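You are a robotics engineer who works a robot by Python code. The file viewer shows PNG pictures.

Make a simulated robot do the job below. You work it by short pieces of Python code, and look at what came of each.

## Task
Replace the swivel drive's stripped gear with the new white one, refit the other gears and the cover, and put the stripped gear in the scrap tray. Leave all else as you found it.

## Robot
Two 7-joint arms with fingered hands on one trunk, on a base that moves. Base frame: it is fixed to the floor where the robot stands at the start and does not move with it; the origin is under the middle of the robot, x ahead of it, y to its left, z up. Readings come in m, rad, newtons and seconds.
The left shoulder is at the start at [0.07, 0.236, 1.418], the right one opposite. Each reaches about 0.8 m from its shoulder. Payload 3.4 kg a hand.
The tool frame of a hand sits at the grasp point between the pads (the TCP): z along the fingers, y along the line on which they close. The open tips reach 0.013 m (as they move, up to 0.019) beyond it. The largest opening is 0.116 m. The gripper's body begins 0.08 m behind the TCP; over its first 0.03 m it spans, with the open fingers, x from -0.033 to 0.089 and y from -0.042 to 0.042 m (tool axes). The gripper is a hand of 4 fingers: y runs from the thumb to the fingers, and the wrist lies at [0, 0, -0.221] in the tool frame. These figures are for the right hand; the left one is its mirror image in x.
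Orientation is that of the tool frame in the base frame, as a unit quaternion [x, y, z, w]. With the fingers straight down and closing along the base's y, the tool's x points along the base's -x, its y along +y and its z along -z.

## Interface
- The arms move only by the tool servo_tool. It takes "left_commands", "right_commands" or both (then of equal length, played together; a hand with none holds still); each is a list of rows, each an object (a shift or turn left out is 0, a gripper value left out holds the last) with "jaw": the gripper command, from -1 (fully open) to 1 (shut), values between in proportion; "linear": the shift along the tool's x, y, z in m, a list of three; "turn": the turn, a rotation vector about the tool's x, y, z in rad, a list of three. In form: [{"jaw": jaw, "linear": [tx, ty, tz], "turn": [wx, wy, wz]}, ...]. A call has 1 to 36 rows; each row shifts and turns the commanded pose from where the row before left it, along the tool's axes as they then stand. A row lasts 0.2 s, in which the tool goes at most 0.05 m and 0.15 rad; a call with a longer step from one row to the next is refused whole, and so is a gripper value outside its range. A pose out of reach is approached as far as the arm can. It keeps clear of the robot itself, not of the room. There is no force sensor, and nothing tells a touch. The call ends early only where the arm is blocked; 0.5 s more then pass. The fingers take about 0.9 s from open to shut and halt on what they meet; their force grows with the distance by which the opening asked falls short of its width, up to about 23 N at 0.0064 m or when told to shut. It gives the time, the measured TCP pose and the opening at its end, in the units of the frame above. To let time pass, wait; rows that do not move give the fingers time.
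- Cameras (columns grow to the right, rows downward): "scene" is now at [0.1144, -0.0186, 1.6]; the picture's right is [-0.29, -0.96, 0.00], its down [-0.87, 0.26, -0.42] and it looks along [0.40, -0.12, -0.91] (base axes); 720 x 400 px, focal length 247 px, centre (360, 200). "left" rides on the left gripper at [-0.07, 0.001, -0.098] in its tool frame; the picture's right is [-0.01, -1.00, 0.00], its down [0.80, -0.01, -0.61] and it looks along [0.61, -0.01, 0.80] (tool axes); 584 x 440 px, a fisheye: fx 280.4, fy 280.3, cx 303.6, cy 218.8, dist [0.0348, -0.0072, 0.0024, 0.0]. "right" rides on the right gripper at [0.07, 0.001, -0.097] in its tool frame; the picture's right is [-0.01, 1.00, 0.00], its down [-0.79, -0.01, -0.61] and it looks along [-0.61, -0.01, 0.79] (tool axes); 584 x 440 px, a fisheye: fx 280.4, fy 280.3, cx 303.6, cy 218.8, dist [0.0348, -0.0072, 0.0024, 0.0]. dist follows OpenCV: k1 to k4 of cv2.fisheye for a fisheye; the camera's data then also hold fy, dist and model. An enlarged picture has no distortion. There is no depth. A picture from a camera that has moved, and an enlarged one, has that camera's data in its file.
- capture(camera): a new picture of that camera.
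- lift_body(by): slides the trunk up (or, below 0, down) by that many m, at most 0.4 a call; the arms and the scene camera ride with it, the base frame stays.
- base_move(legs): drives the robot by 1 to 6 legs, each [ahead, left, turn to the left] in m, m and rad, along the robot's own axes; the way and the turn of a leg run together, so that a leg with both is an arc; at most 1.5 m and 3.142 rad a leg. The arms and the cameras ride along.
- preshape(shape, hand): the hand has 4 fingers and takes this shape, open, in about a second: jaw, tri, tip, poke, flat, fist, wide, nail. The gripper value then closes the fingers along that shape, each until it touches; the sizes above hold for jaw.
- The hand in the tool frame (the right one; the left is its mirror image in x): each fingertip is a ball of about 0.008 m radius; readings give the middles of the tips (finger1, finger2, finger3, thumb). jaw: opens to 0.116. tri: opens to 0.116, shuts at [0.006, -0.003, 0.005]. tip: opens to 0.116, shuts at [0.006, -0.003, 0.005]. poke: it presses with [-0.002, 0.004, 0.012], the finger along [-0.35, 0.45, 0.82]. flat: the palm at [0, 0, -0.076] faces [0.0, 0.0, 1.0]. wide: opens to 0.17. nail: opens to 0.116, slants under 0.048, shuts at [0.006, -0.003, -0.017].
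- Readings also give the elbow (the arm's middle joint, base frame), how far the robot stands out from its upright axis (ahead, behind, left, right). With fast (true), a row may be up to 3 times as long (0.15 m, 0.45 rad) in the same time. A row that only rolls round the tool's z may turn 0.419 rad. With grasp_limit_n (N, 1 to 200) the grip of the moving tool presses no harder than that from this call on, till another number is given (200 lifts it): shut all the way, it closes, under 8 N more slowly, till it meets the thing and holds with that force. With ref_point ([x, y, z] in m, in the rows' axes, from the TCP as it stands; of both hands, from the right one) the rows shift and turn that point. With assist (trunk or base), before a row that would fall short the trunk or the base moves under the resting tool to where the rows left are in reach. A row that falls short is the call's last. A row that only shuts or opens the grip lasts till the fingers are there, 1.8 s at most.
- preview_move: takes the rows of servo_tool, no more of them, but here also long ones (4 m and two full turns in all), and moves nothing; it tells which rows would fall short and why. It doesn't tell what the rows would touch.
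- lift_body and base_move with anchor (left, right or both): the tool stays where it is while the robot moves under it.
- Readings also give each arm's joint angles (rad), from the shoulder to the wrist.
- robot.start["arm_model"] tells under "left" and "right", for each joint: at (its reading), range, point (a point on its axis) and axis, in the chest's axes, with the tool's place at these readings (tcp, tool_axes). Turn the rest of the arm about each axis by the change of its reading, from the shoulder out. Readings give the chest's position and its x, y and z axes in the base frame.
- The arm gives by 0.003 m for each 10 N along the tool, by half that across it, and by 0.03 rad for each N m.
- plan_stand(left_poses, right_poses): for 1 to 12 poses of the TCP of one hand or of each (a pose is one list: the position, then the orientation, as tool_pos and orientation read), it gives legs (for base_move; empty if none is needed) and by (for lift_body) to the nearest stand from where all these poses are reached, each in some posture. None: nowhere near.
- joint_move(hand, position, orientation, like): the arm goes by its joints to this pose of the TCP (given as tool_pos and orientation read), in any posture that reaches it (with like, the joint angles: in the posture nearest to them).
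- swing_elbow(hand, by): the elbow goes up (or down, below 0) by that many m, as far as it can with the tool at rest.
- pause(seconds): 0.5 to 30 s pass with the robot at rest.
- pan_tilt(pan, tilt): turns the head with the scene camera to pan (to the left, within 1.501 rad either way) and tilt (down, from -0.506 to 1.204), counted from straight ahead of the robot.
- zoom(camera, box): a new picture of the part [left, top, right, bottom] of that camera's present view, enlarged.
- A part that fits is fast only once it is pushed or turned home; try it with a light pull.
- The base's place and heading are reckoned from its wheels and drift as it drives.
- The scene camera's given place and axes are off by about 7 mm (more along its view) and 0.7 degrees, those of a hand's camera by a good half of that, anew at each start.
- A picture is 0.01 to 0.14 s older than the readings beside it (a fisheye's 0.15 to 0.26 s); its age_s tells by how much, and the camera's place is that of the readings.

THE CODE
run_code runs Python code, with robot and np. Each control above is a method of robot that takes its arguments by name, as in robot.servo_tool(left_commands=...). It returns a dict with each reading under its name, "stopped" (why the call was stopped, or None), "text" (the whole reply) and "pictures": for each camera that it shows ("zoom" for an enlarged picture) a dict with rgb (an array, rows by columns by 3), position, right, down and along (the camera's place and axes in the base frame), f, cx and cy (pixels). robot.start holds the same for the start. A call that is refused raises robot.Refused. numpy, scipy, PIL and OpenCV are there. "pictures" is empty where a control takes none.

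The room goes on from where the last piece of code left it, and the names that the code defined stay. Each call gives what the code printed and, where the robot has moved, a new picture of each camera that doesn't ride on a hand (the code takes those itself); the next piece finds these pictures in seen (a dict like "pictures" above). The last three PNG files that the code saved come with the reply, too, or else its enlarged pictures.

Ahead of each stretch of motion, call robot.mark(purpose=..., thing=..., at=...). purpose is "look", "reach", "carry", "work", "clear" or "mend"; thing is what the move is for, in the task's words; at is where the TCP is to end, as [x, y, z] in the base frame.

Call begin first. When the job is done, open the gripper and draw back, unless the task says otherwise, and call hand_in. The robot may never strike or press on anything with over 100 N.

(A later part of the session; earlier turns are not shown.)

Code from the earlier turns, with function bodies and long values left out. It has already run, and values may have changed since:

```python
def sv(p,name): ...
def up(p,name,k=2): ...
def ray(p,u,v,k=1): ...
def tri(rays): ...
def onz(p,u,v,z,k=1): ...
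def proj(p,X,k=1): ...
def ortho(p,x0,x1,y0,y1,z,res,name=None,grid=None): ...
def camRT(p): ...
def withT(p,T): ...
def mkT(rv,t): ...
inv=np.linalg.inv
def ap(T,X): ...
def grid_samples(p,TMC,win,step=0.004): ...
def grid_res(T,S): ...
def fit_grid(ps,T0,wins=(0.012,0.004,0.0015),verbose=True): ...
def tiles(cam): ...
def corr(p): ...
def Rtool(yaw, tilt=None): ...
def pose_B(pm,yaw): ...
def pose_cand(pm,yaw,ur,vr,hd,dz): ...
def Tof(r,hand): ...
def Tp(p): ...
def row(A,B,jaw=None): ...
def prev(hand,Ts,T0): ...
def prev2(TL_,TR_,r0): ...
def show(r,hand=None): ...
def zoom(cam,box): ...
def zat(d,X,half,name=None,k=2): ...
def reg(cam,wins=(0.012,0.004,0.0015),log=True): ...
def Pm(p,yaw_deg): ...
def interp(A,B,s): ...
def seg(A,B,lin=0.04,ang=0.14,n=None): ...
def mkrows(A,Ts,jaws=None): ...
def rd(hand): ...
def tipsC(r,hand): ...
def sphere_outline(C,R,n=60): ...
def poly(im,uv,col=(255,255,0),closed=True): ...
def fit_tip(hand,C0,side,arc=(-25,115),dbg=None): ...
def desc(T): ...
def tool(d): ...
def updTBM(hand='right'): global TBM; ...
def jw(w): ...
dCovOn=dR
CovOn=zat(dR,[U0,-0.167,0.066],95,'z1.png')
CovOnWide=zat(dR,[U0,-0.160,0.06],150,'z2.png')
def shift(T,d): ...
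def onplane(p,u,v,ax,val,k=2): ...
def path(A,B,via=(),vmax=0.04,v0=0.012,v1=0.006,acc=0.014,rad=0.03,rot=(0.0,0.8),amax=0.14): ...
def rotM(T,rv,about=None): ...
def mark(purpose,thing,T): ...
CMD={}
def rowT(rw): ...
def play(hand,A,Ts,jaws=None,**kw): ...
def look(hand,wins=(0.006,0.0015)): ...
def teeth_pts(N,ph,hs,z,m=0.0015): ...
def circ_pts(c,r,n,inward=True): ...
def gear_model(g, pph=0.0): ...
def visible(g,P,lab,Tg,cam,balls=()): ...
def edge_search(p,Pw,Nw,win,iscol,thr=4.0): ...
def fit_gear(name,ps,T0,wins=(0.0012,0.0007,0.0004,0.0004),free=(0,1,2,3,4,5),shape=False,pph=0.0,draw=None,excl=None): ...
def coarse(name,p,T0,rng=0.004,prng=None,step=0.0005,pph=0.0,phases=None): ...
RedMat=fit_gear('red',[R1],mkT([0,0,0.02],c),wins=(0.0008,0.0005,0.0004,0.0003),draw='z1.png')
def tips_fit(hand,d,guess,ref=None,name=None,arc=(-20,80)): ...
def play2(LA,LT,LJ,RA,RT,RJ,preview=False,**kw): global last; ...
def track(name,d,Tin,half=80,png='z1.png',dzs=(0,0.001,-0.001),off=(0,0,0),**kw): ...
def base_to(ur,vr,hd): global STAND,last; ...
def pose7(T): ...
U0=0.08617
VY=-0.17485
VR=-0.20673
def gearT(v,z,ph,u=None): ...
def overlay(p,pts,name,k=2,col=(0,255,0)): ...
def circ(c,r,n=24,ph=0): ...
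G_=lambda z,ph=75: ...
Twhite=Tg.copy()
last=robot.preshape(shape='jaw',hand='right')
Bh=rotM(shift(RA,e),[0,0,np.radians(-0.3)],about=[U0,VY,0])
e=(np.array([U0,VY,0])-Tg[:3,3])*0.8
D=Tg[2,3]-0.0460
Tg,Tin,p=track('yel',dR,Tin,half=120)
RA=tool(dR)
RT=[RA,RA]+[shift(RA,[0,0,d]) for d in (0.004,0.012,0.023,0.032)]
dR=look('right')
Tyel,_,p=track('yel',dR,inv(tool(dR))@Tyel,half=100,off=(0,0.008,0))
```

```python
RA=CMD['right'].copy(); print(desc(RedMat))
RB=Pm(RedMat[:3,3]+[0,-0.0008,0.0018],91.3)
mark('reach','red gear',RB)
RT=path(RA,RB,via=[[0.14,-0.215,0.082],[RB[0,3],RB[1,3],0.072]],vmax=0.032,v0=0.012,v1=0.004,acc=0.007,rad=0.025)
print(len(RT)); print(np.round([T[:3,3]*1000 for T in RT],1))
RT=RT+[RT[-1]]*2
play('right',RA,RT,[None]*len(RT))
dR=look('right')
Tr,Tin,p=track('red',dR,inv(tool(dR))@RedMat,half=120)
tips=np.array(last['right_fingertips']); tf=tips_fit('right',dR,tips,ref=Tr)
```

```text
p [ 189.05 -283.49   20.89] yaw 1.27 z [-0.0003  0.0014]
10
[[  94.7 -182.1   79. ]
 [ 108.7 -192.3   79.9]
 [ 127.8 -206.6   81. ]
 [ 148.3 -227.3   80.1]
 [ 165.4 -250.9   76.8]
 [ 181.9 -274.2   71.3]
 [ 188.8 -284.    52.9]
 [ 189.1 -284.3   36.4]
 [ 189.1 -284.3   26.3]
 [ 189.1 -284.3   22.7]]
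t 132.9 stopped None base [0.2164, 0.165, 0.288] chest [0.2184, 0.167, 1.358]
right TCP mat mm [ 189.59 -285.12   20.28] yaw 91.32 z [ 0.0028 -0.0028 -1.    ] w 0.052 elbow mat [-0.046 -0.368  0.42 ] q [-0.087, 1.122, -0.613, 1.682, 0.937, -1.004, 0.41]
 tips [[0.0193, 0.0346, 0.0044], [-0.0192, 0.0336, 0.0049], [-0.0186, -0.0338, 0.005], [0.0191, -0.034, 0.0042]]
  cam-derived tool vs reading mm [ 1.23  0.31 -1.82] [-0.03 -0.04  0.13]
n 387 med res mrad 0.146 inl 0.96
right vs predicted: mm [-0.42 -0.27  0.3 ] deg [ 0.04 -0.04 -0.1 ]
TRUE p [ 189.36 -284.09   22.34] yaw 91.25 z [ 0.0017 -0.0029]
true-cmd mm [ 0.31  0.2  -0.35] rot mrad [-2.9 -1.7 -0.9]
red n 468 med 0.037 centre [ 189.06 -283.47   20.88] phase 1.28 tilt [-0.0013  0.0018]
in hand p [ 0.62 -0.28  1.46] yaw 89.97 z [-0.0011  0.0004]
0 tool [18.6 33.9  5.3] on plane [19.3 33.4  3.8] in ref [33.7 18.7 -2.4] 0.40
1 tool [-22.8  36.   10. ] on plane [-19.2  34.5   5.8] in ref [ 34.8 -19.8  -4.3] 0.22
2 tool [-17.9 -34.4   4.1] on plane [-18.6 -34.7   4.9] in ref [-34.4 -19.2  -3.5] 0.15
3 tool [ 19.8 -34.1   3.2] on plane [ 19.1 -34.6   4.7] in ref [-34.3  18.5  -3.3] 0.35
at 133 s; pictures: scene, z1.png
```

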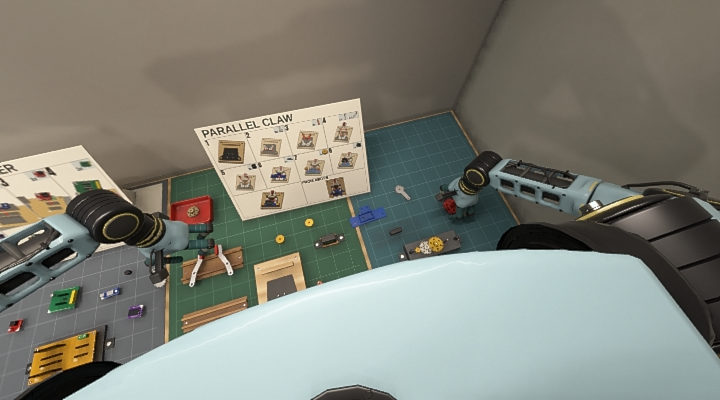

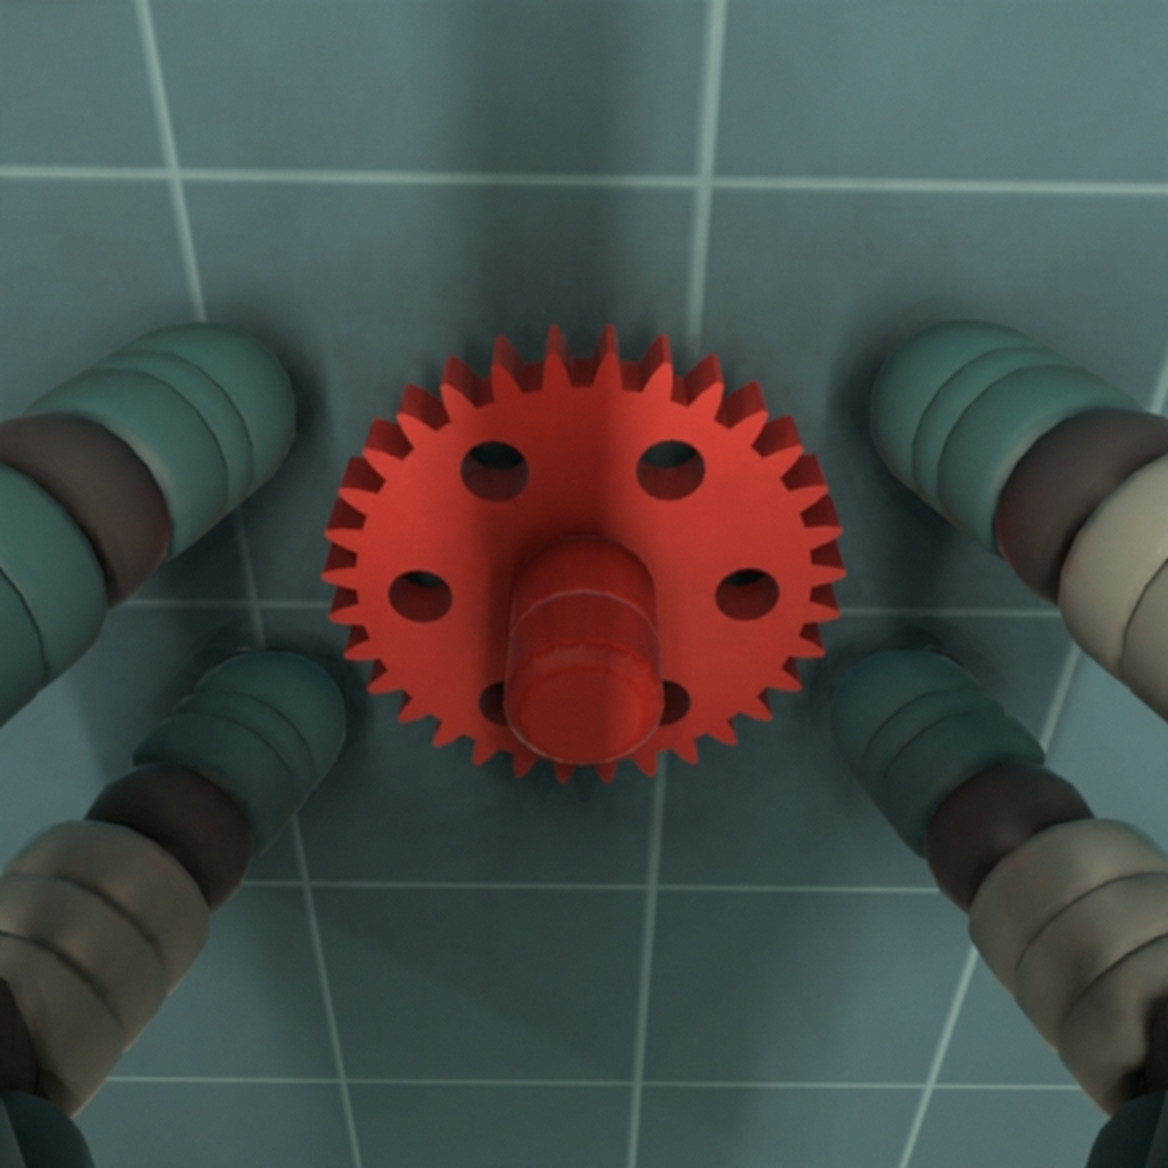

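```python
RA=tool(dR); CMD['right']=RA.copy()
RB=shift(RA,[-0.0004,0,0])
play('right',RA,[RB,RB,RB],[None,1.0,None],grasp_limit_n=5)
dR=look('right')
Tg,Tin,p=track('red',dR,inv(tool(dR))@Tr,half=120)
```

```text
t 134.5 stopped None base [0.2164, 0.165, 0.288] chest [0.2185, 0.167, 1.358]
right TCP mat mm [ 188.55 -284.4    22.08] yaw 91.32 z [ 0.0028 -0.0028 -1.    ] w 0.0357 elbow mat [-0.046 -0.368  0.42 ] q [-0.091, 1.124, -0.611, 1.684, 0.939, -1.002, 0.412]
 tips [[0.0192, 0.0262, 0.0038], [-0.019, 0.0252, 0.0031], [-0.0189, -0.0251, 0.0056], [0.019, -0.0253, 0.0042]]
  cam-derived tool vs reading mm [0.29 1.28 0.52] [ 0.02 -0.01  0.2 ]
n 393 med res mrad 0.138 inl 0.96
right vs predicted: mm [-1.   -0.81  0.  ] deg [-0.05  0.09 -0.07]
TRUE p [ 188.99 -284.98   21.62] yaw 91.23 z [ 0.0029 -0.0039]
true-cmd mm [ 0.03 -0.89 -0.72] rot mrad [-1.  -1.1 -0.4]
red n 447 med 0.037 centre [ 189.18 -283.49   21.22] phase 1.45 tilt [-0.002   0.0016]
in hand p [1.49 0.22 0.39] yaw 89.78 z [-0.0023  0.0008]
at 135 s; pictures: scene, z1.png
```

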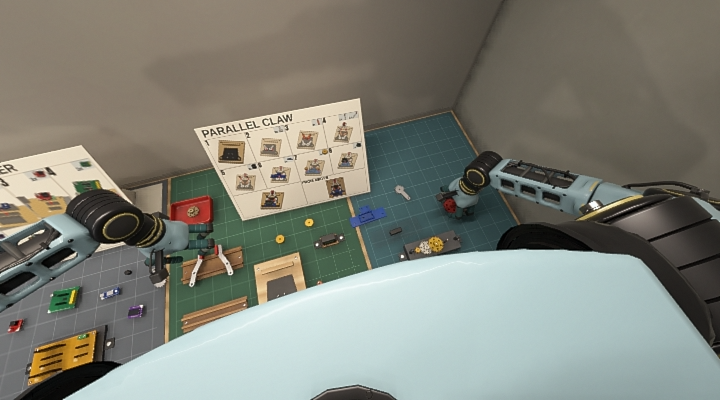

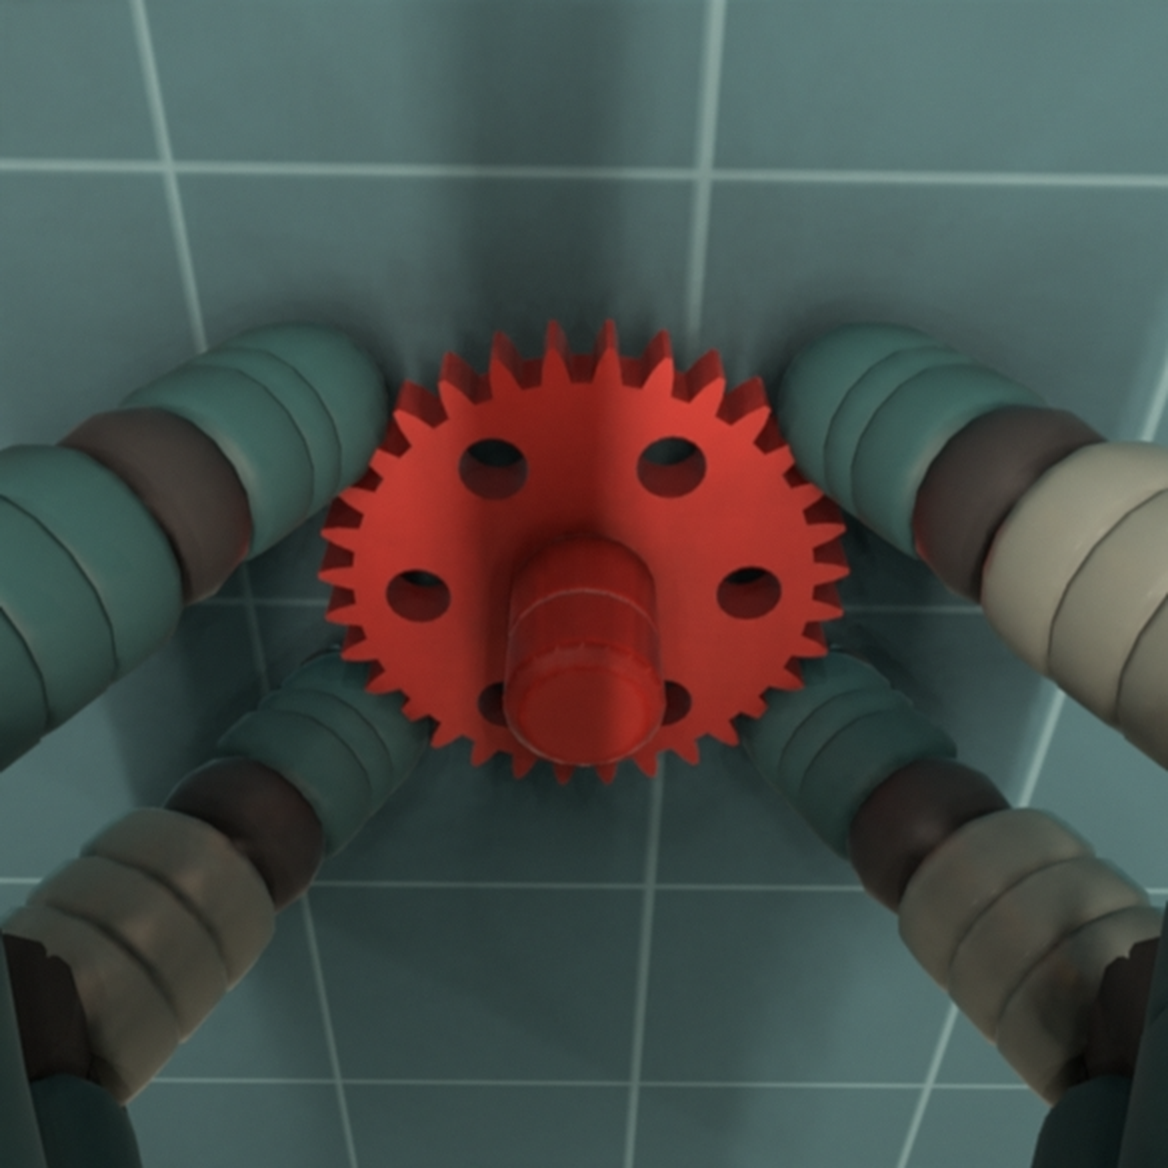

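```python
RA=tool(dR); CMD['right']=RA.copy()
PHR=0.43
RB=gearT(VR,0.0825,PHR)@inv(Tin); print(desc(RB))
mark('carry','red gear',gearT(VR,0.0507,PHR)@inv(Tin))
RT=path(RA,RB,via=[[RA[0,3],RA[1,3],0.066],[0.14,-0.238,0.096],[RB[0,3],RB[1,3],0.095]],vmax=0.028,v0=0.004,v1=0.004,acc=0.007,rad=0.03)
print(len(RT)); print(np.round([T[:3,3]*1000 for T in RT],1))
play('right',RA,RT+[RT[-1]]*2)
dR=look('right')
Tg,Tin,p=track('red',dR,Tin,half=120)
up(dR['p'],'a.png',2)
```

```text
p [  85.96 -208.22   82.89] yaw 90.21 z [ 0.0008 -0.0023]
11
[[ 189.  -285.    25.2]
 [ 189.  -285.    35.2]
 [ 187.8 -283.9   51.3]
 [ 179.  -275.4   69.8]
 [ 163.1 -260.1   81.9]
 [ 145.4 -244.5   90.7]
 [ 125.1 -230.2   95.1]
 [ 105.5 -219.    95.2]
 [  91.4 -211.2   92.9]
 [  86.  -208.2   86.5]
 [  86.  -208.2   82.9]]
t 137.2 stopped None base [0.2164, 0.1649, 0.288] chest [0.2181, 0.167, 1.358]
right TCP mat mm [  85.72 -209.33   84.47] yaw 90.33 z [-0.0012 -0.0008 -1.    ] w 0.0357 elbow mat [-0.054 -0.396  0.502] q [-0.389, 1.456, -0.63, 2.262, 0.696, -0.948, 1.007]
 tips [[0.0192, 0.0262, 0.0038], [-0.0186, 0.026, 0.0036], [-0.0189, -0.0251, 0.0056], [0.019, -0.0253, 0.0042]]
  cam-derived tool vs reading mm [ 2.3  -0.66 -0.41] [-0.09  0.01  0.14]
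n 564 med res mrad 0.128 inl 1.00
right vs predicted: mm [ 0.48 -1.02  0.24] deg [-0.08 -0.12 -0.05]
TRUE p [  85.28 -208.19   85.21] yaw 90.16 z [-0.0018 -0.002 ]
true-cmd mm [-0.68  0.03  2.32] rot mrad [ 0.3  2.6 -0.8]
red n 440 med 0.043 centre [  85.65 -206.94   84.68] phase 0.13 tilt [ 0.0081 -0.0054]
in hand p [1.24 0.38 0.52] yaw 90.03 z [-0.0074  0.0062]
at 137 s; pictures: scene, z1.png, a.png
```

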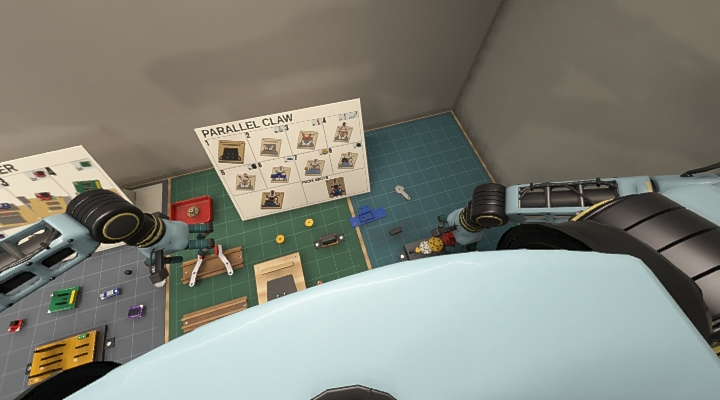

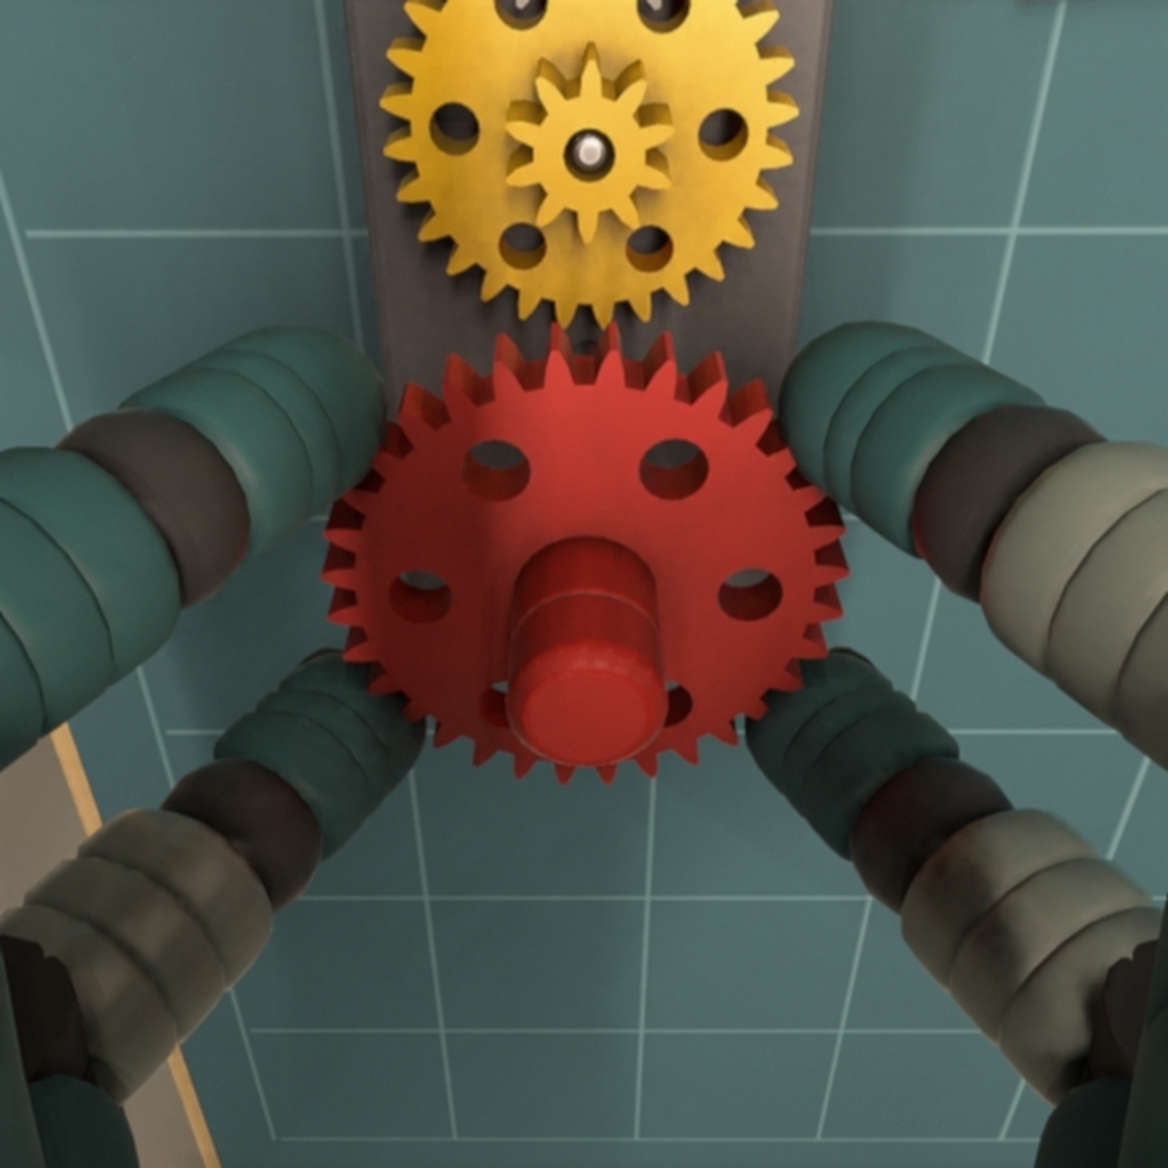

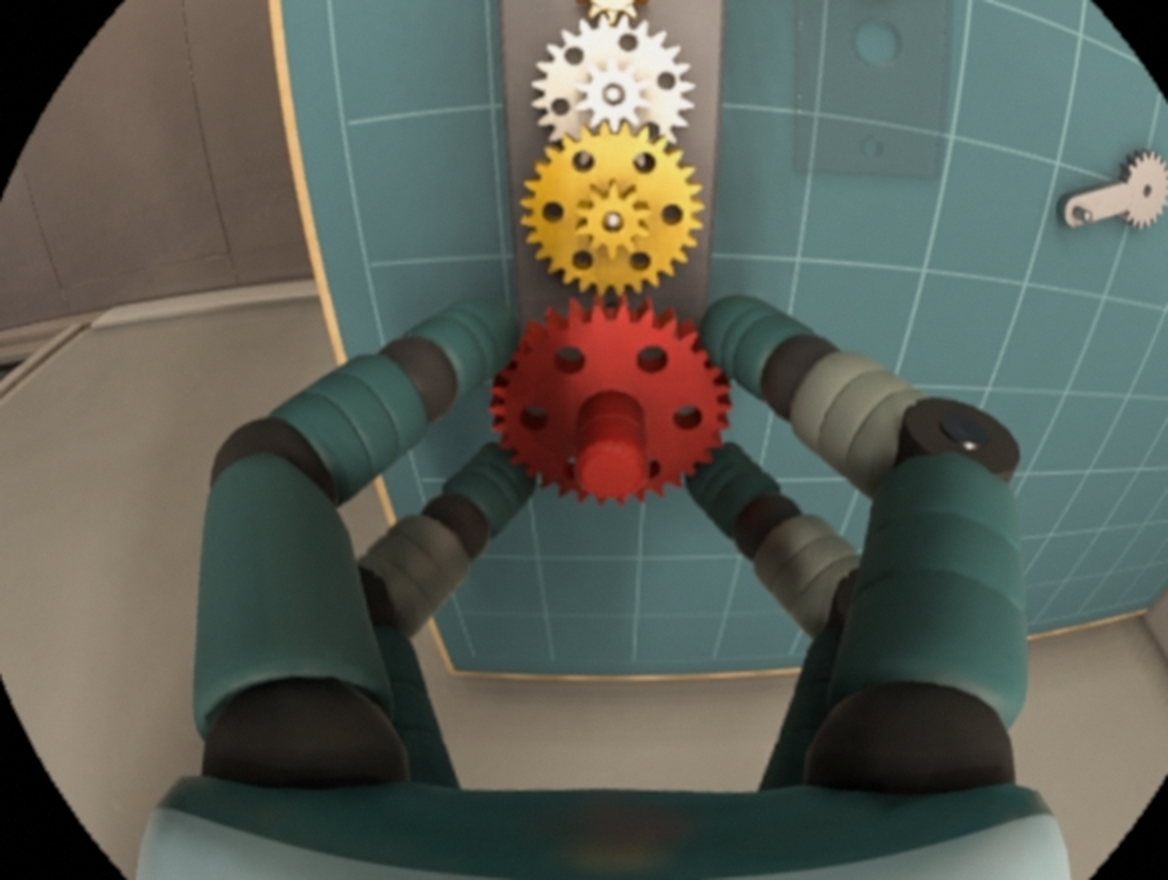

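```python
RA=tool(dR); CMD['right']=RA.copy()
e=np.array([U0,VR,0])-ap(Tg,np.array([0,0,-0.018])); e[2]=0; print(e)
Bh=rotM(shift(RA,e),[0,0,np.radians(0.3)],about=[U0,VR,0])
D=Tg[2,3]-0.0607
RT=[shift(Bh,[0,0,-d]) for d in (0.002,0.004,0.006,0.008,0.012,0.017,0.0215,D,D,D)]
play('right',RA,RT)
dR=look('right')
Tg,Tin,p=track('red',dR,Tin,half=120)
Ty2,_,_=track('yel',dR,inv(tool(dR))@Tyel,half=60,png=None)
```

```text
[0.0007 0.0001 0.    ]
t 139.3 stopped None base [0.2164, 0.165, 0.288] chest [0.2181, 0.167, 1.358]
right TCP mat mm [  85.15 -208.11   59.47] yaw 90.33 z [-0.0012 -0.0008 -1.    ] w 0.0357 elbow mat [-0.066 -0.387  0.475] q [-0.374, 1.353, -0.653, 2.176, 0.658, -0.958, 0.951]
 tips [[0.0192, 0.0262, 0.0038], [-0.0186, 0.026, 0.0036], [-0.0189, -0.0251, 0.0056], [0.019, -0.0253, 0.0042]]
  cam-derived tool vs reading mm [ 1.28  2.17 -2.43] [-0.06 -0.01  0.19]
n 508 med res mrad 0.156 inl 1.00
right vs predicted: mm [-1.44 -1.29 -0.78] deg [-0.04 -0.08 -0.12]
TRUE p [  85.7  -208.17   61.17] yaw 90.19 z [-0.0025 -0.0016]
true-cmd mm [-0.24 -0.1  -0.06] rot mrad [ 0.4  0.6 -4.8]
red n 444 med 0.038 centre [  86.14 -206.84   60.7 ] phase 0.10 tilt [ 0.0078 -0.0039]
in hand p [1.33 0.44 0.46] yaw 90.09 z [-0.0055  0.0054]
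yel n 525 med 0.012 centre [  86.17 -174.63   43.71] phase -1.38 tilt [0.0005 0.0008]
in hand p [33.57  0.62 17.4 ] yaw 91.57 z [-0.0008 -0.002 ]
at 139 s; pictures: scene, z1.png
```

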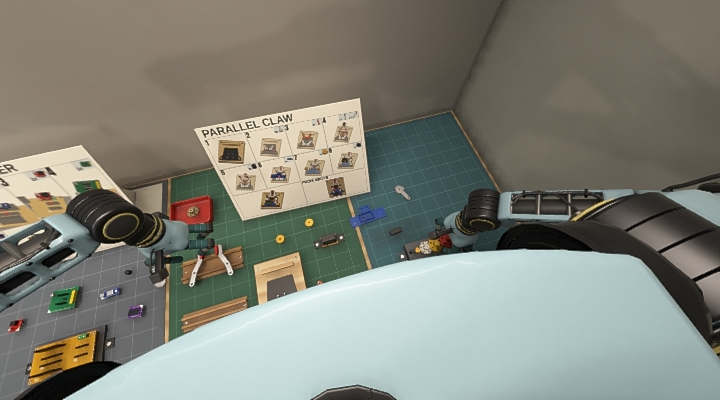

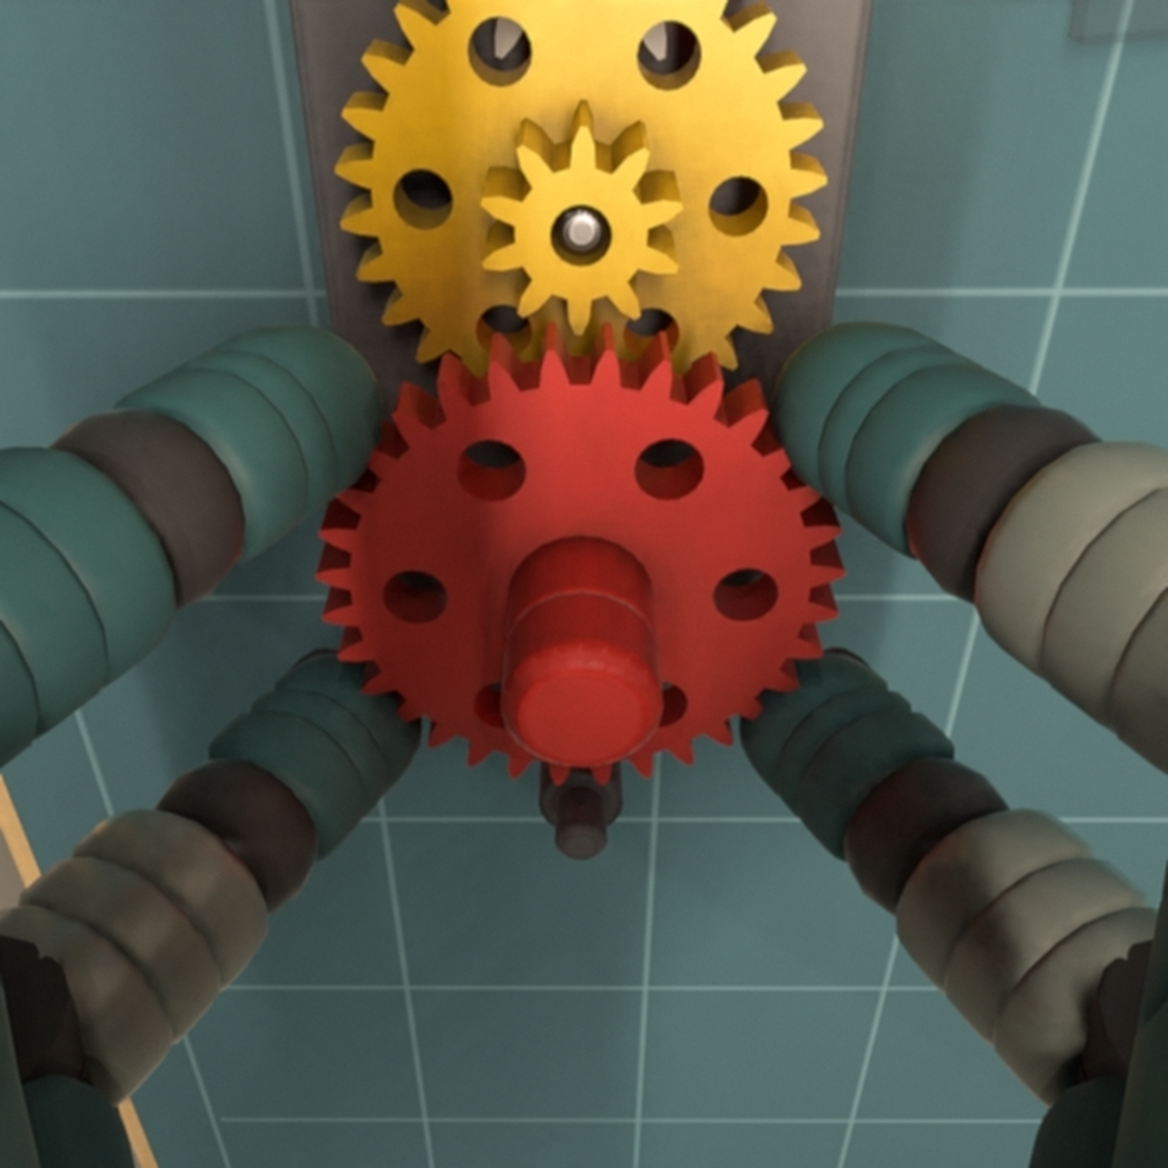

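```python
RA=tool(dR); CMD['right']=RA.copy()
D=Tg[2,3]-0.0512
RT=[shift(RA,[0.0001,0,-d]) for d in (0.0012,0.003,0.0052,0.0072,0.0087,D,D,D)]
play('right',RA,RT)
dR=look('right')
Tg,Tin,p=track('red',dR,Tin,half=120)
Ty2,_,_=track('yel',dR,inv(tool(dR))@Tyel,half=60,png=None)
```

```text
t 141.2 stopped None base [0.2164, 0.1649, 0.288] chest [0.2179, 0.1671, 1.358]
right TCP mat mm [  85.11 -207.57   51.27] yaw 90.33 z [-0.0012 -0.0008 -1.    ] w 0.0357 elbow mat [-0.069 -0.386  0.466] q [-0.368, 1.314, -0.663, 2.142, 0.644, -0.958, 0.93]
 tips [[0.0192, 0.0262, 0.0038], [-0.0186, 0.026, 0.0036], [-0.0193, -0.0239, 0.0051], [0.019, -0.0253, 0.0042]]
  cam-derived tool vs reading mm [0.85 2.64 0.7 ] [0.03 0.03 0.15]
n 491 med res mrad 0.137 inl 1.00
right vs predicted: mm [-2.05 -1.06  0.2 ] deg [-0.08 -0.01 -0.02]
TRUE p [  85.67 -207.89   50.86] yaw 90.19 z [-0.0021 -0.0017]
true-cmd mm [-0.13  0.28 -0.81] rot mrad [-0.1 -0.3  0.1]
red n 447 med 0.040 centre [  86.11 -206.53   50.84] phase 0.04 tilt [0.0044 0.0018]
in hand p [1.37 0.44 0.01] yaw 90.15 z [0.0001 0.0023]
yel n 489 med 0.014 centre [  86.16 -174.64   43.75] phase -1.38 tilt [0.0001 0.0008]
in hand p [33.26  0.61  7.05] yaw 91.57 z [-0.0009 -0.0021]
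at 141 s; pictures: scene, z1.png
```

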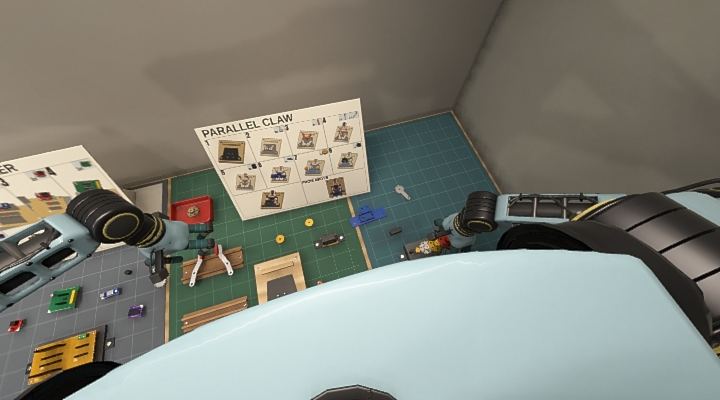

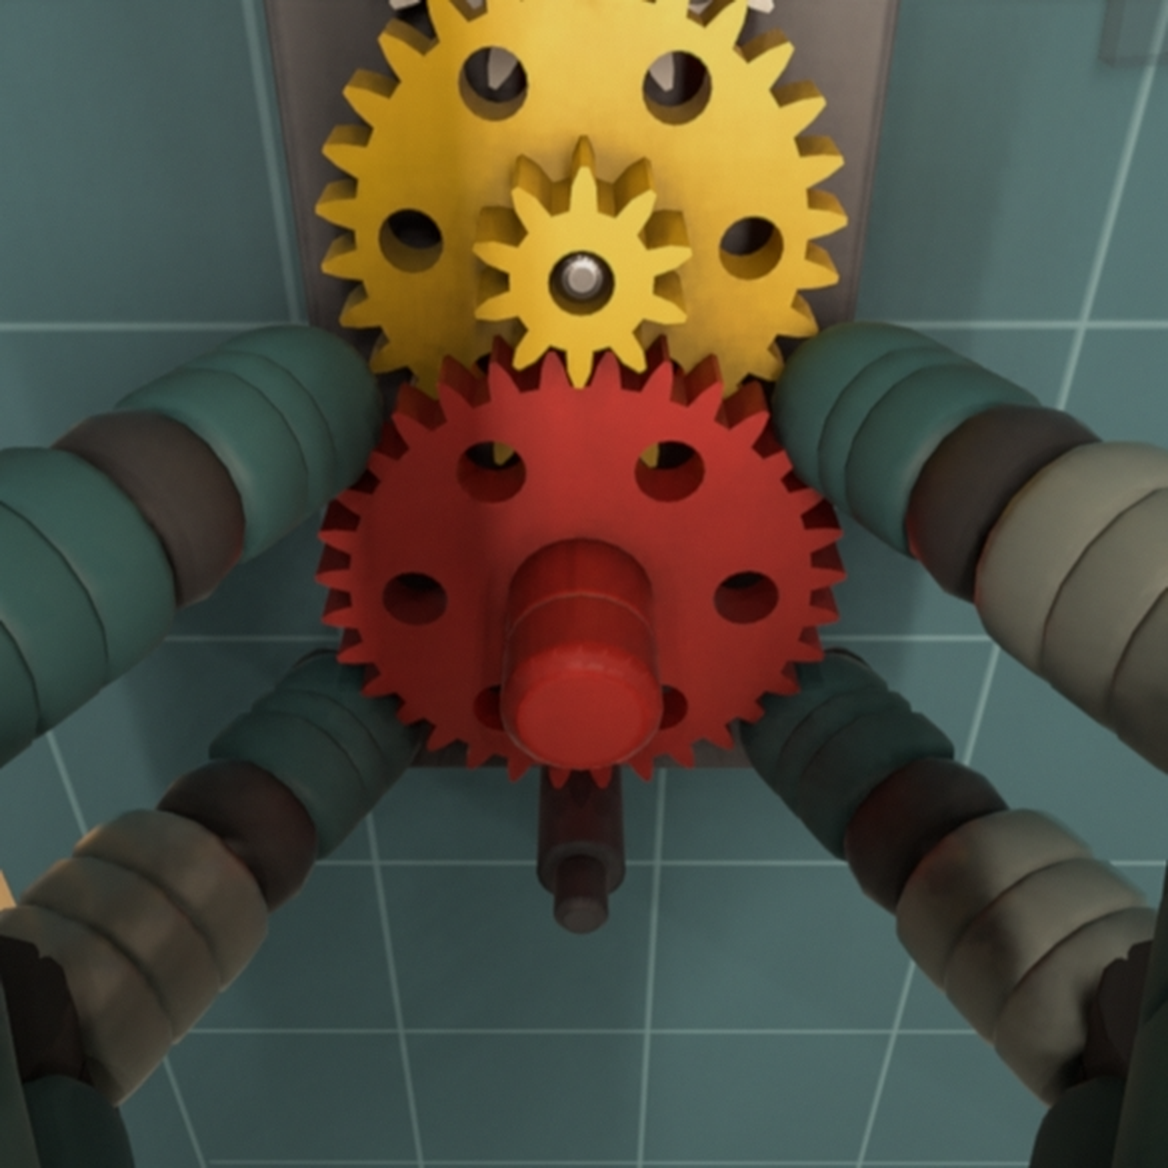

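```python
RA=tool(dR); CMD['right']=RA.copy(); Tred=Tg.copy()
mark('clear','red gear',shift(RA,[0,0,0.036]))
RT=[RA,RA]+[shift(RA,[0,0,d]) for d in (0.004,0.013,0.026,0.036)]
play('right',RA,RT,[jw(0.056)]+[None]*5,grasp_limit_n=20)
dR=look('right')
Tred,_,p=track('red',dR,inv(tool(dR))@Tred,half=100,off=(0,0.008,0))
Ty2,_,_=track('yel',dR,inv(tool(dR))@Tyel,half=60,png=None)
Tw2,_,_=track('g1',dR,inv(tool(dR))@Twhite,half=60,png=None)
up(dR['p'],'a.png',2)
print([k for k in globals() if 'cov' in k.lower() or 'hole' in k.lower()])
```

```text
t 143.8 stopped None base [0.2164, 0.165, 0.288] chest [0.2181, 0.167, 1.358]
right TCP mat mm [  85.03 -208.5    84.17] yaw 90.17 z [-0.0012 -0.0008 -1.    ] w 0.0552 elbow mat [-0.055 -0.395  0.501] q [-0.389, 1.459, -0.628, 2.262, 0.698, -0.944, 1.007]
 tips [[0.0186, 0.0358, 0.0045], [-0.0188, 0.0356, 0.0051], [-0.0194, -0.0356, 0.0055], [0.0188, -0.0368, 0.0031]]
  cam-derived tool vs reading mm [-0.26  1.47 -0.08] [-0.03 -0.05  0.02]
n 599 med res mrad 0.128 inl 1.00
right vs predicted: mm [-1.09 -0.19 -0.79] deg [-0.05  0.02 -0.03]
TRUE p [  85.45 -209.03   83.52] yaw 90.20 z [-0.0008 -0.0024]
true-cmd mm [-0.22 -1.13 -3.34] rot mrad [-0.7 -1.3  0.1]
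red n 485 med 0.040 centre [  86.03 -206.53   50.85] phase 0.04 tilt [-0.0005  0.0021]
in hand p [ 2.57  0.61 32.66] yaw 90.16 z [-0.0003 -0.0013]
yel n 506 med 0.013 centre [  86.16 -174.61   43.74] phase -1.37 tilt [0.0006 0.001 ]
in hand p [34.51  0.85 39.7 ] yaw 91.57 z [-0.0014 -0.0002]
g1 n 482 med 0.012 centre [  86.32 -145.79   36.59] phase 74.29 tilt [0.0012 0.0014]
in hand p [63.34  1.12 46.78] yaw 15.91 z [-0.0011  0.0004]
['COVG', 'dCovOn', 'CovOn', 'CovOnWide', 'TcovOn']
at 144 s; pictures: scene, z1.png, a.png
```

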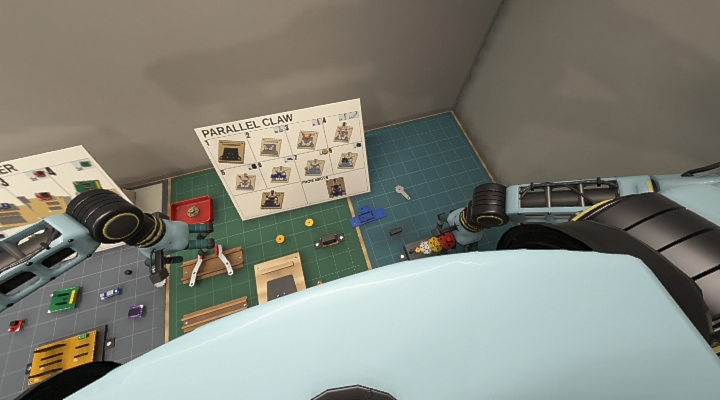

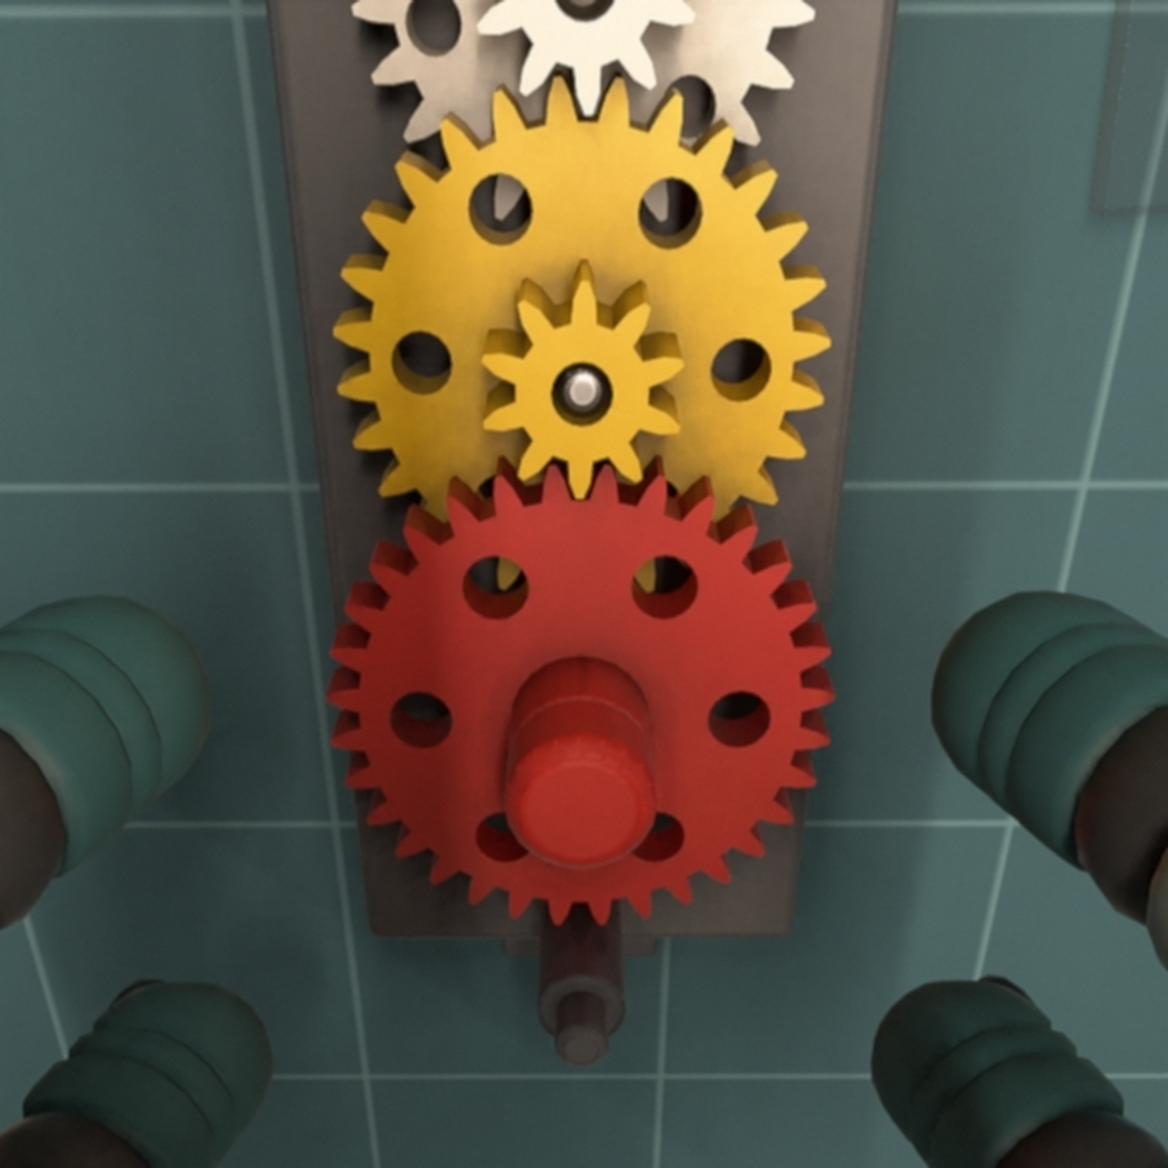

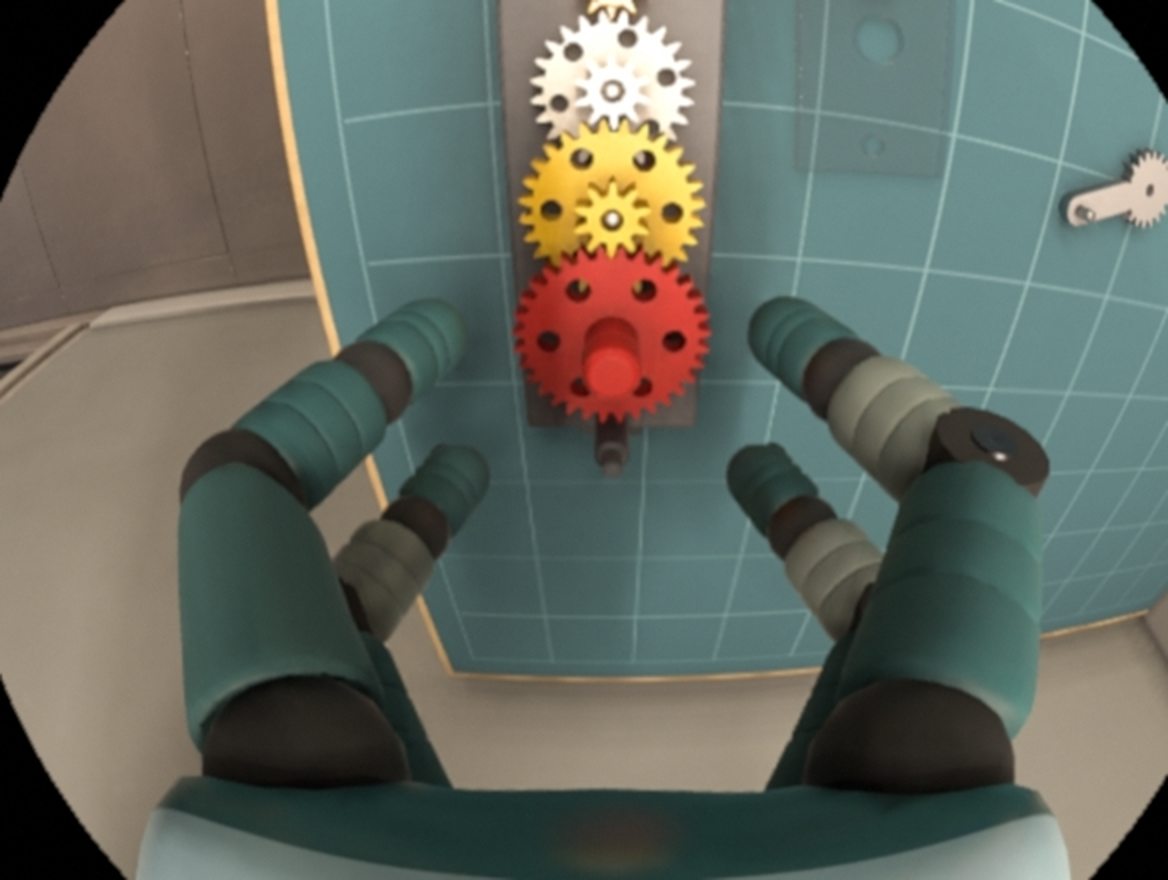

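```python
for k in ['COVG','dCovOn','CovOn','CovOnWide','TcovOn']:
    v=globals()[k]
    print(k,type(v), (list(v.keys()) if isinstance(v,dict) else (desc(v) if getattr(v,'shape',None)==(4,4) else (len(v)))))
print(dCovOn['hand'],desc(tool(dCovOn)))
up(dCovOn['p'],'a.png',2)
if isinstance(CovOnWide,dict): up(CovOnWide,'b.png',2)
if isinstance(CovOn,dict):
    if 'rgb' in CovOn: up(CovOn,'c.png',2)
    else: print({k:type(v) for k,v in CovOn.items()})
```

```text
COVG <class 'numpy.ndarray'> p [  86.25 -167.05   74.5 ] yaw 90.00 z [0. 0.]
dCovOn <class 'dict'> ['hand', 'stand', 'TC', 'S', 'p', 'T', 'Tr']
CovOn <class 'dict'> ['position', 'right', 'down', 'along', 'f', 'cx', 'cy', 'age_s', 'rgb']
CovOnWide <class 'dict'> ['position', 'right', 'down', 'along', 'f', 'cx', 'cy', 'age_s', 'rgb']
TcovOn <class 'numpy.ndarray'> p [  86.31 -166.91   72.13] yaw 90.06 z [-0.0023  0.0078]
right p [  86.31 -166.91   72.13] yaw 90.06 z [-0.0023  0.0078]
at 144 s; pictures: a.png, b.png, c.png
```

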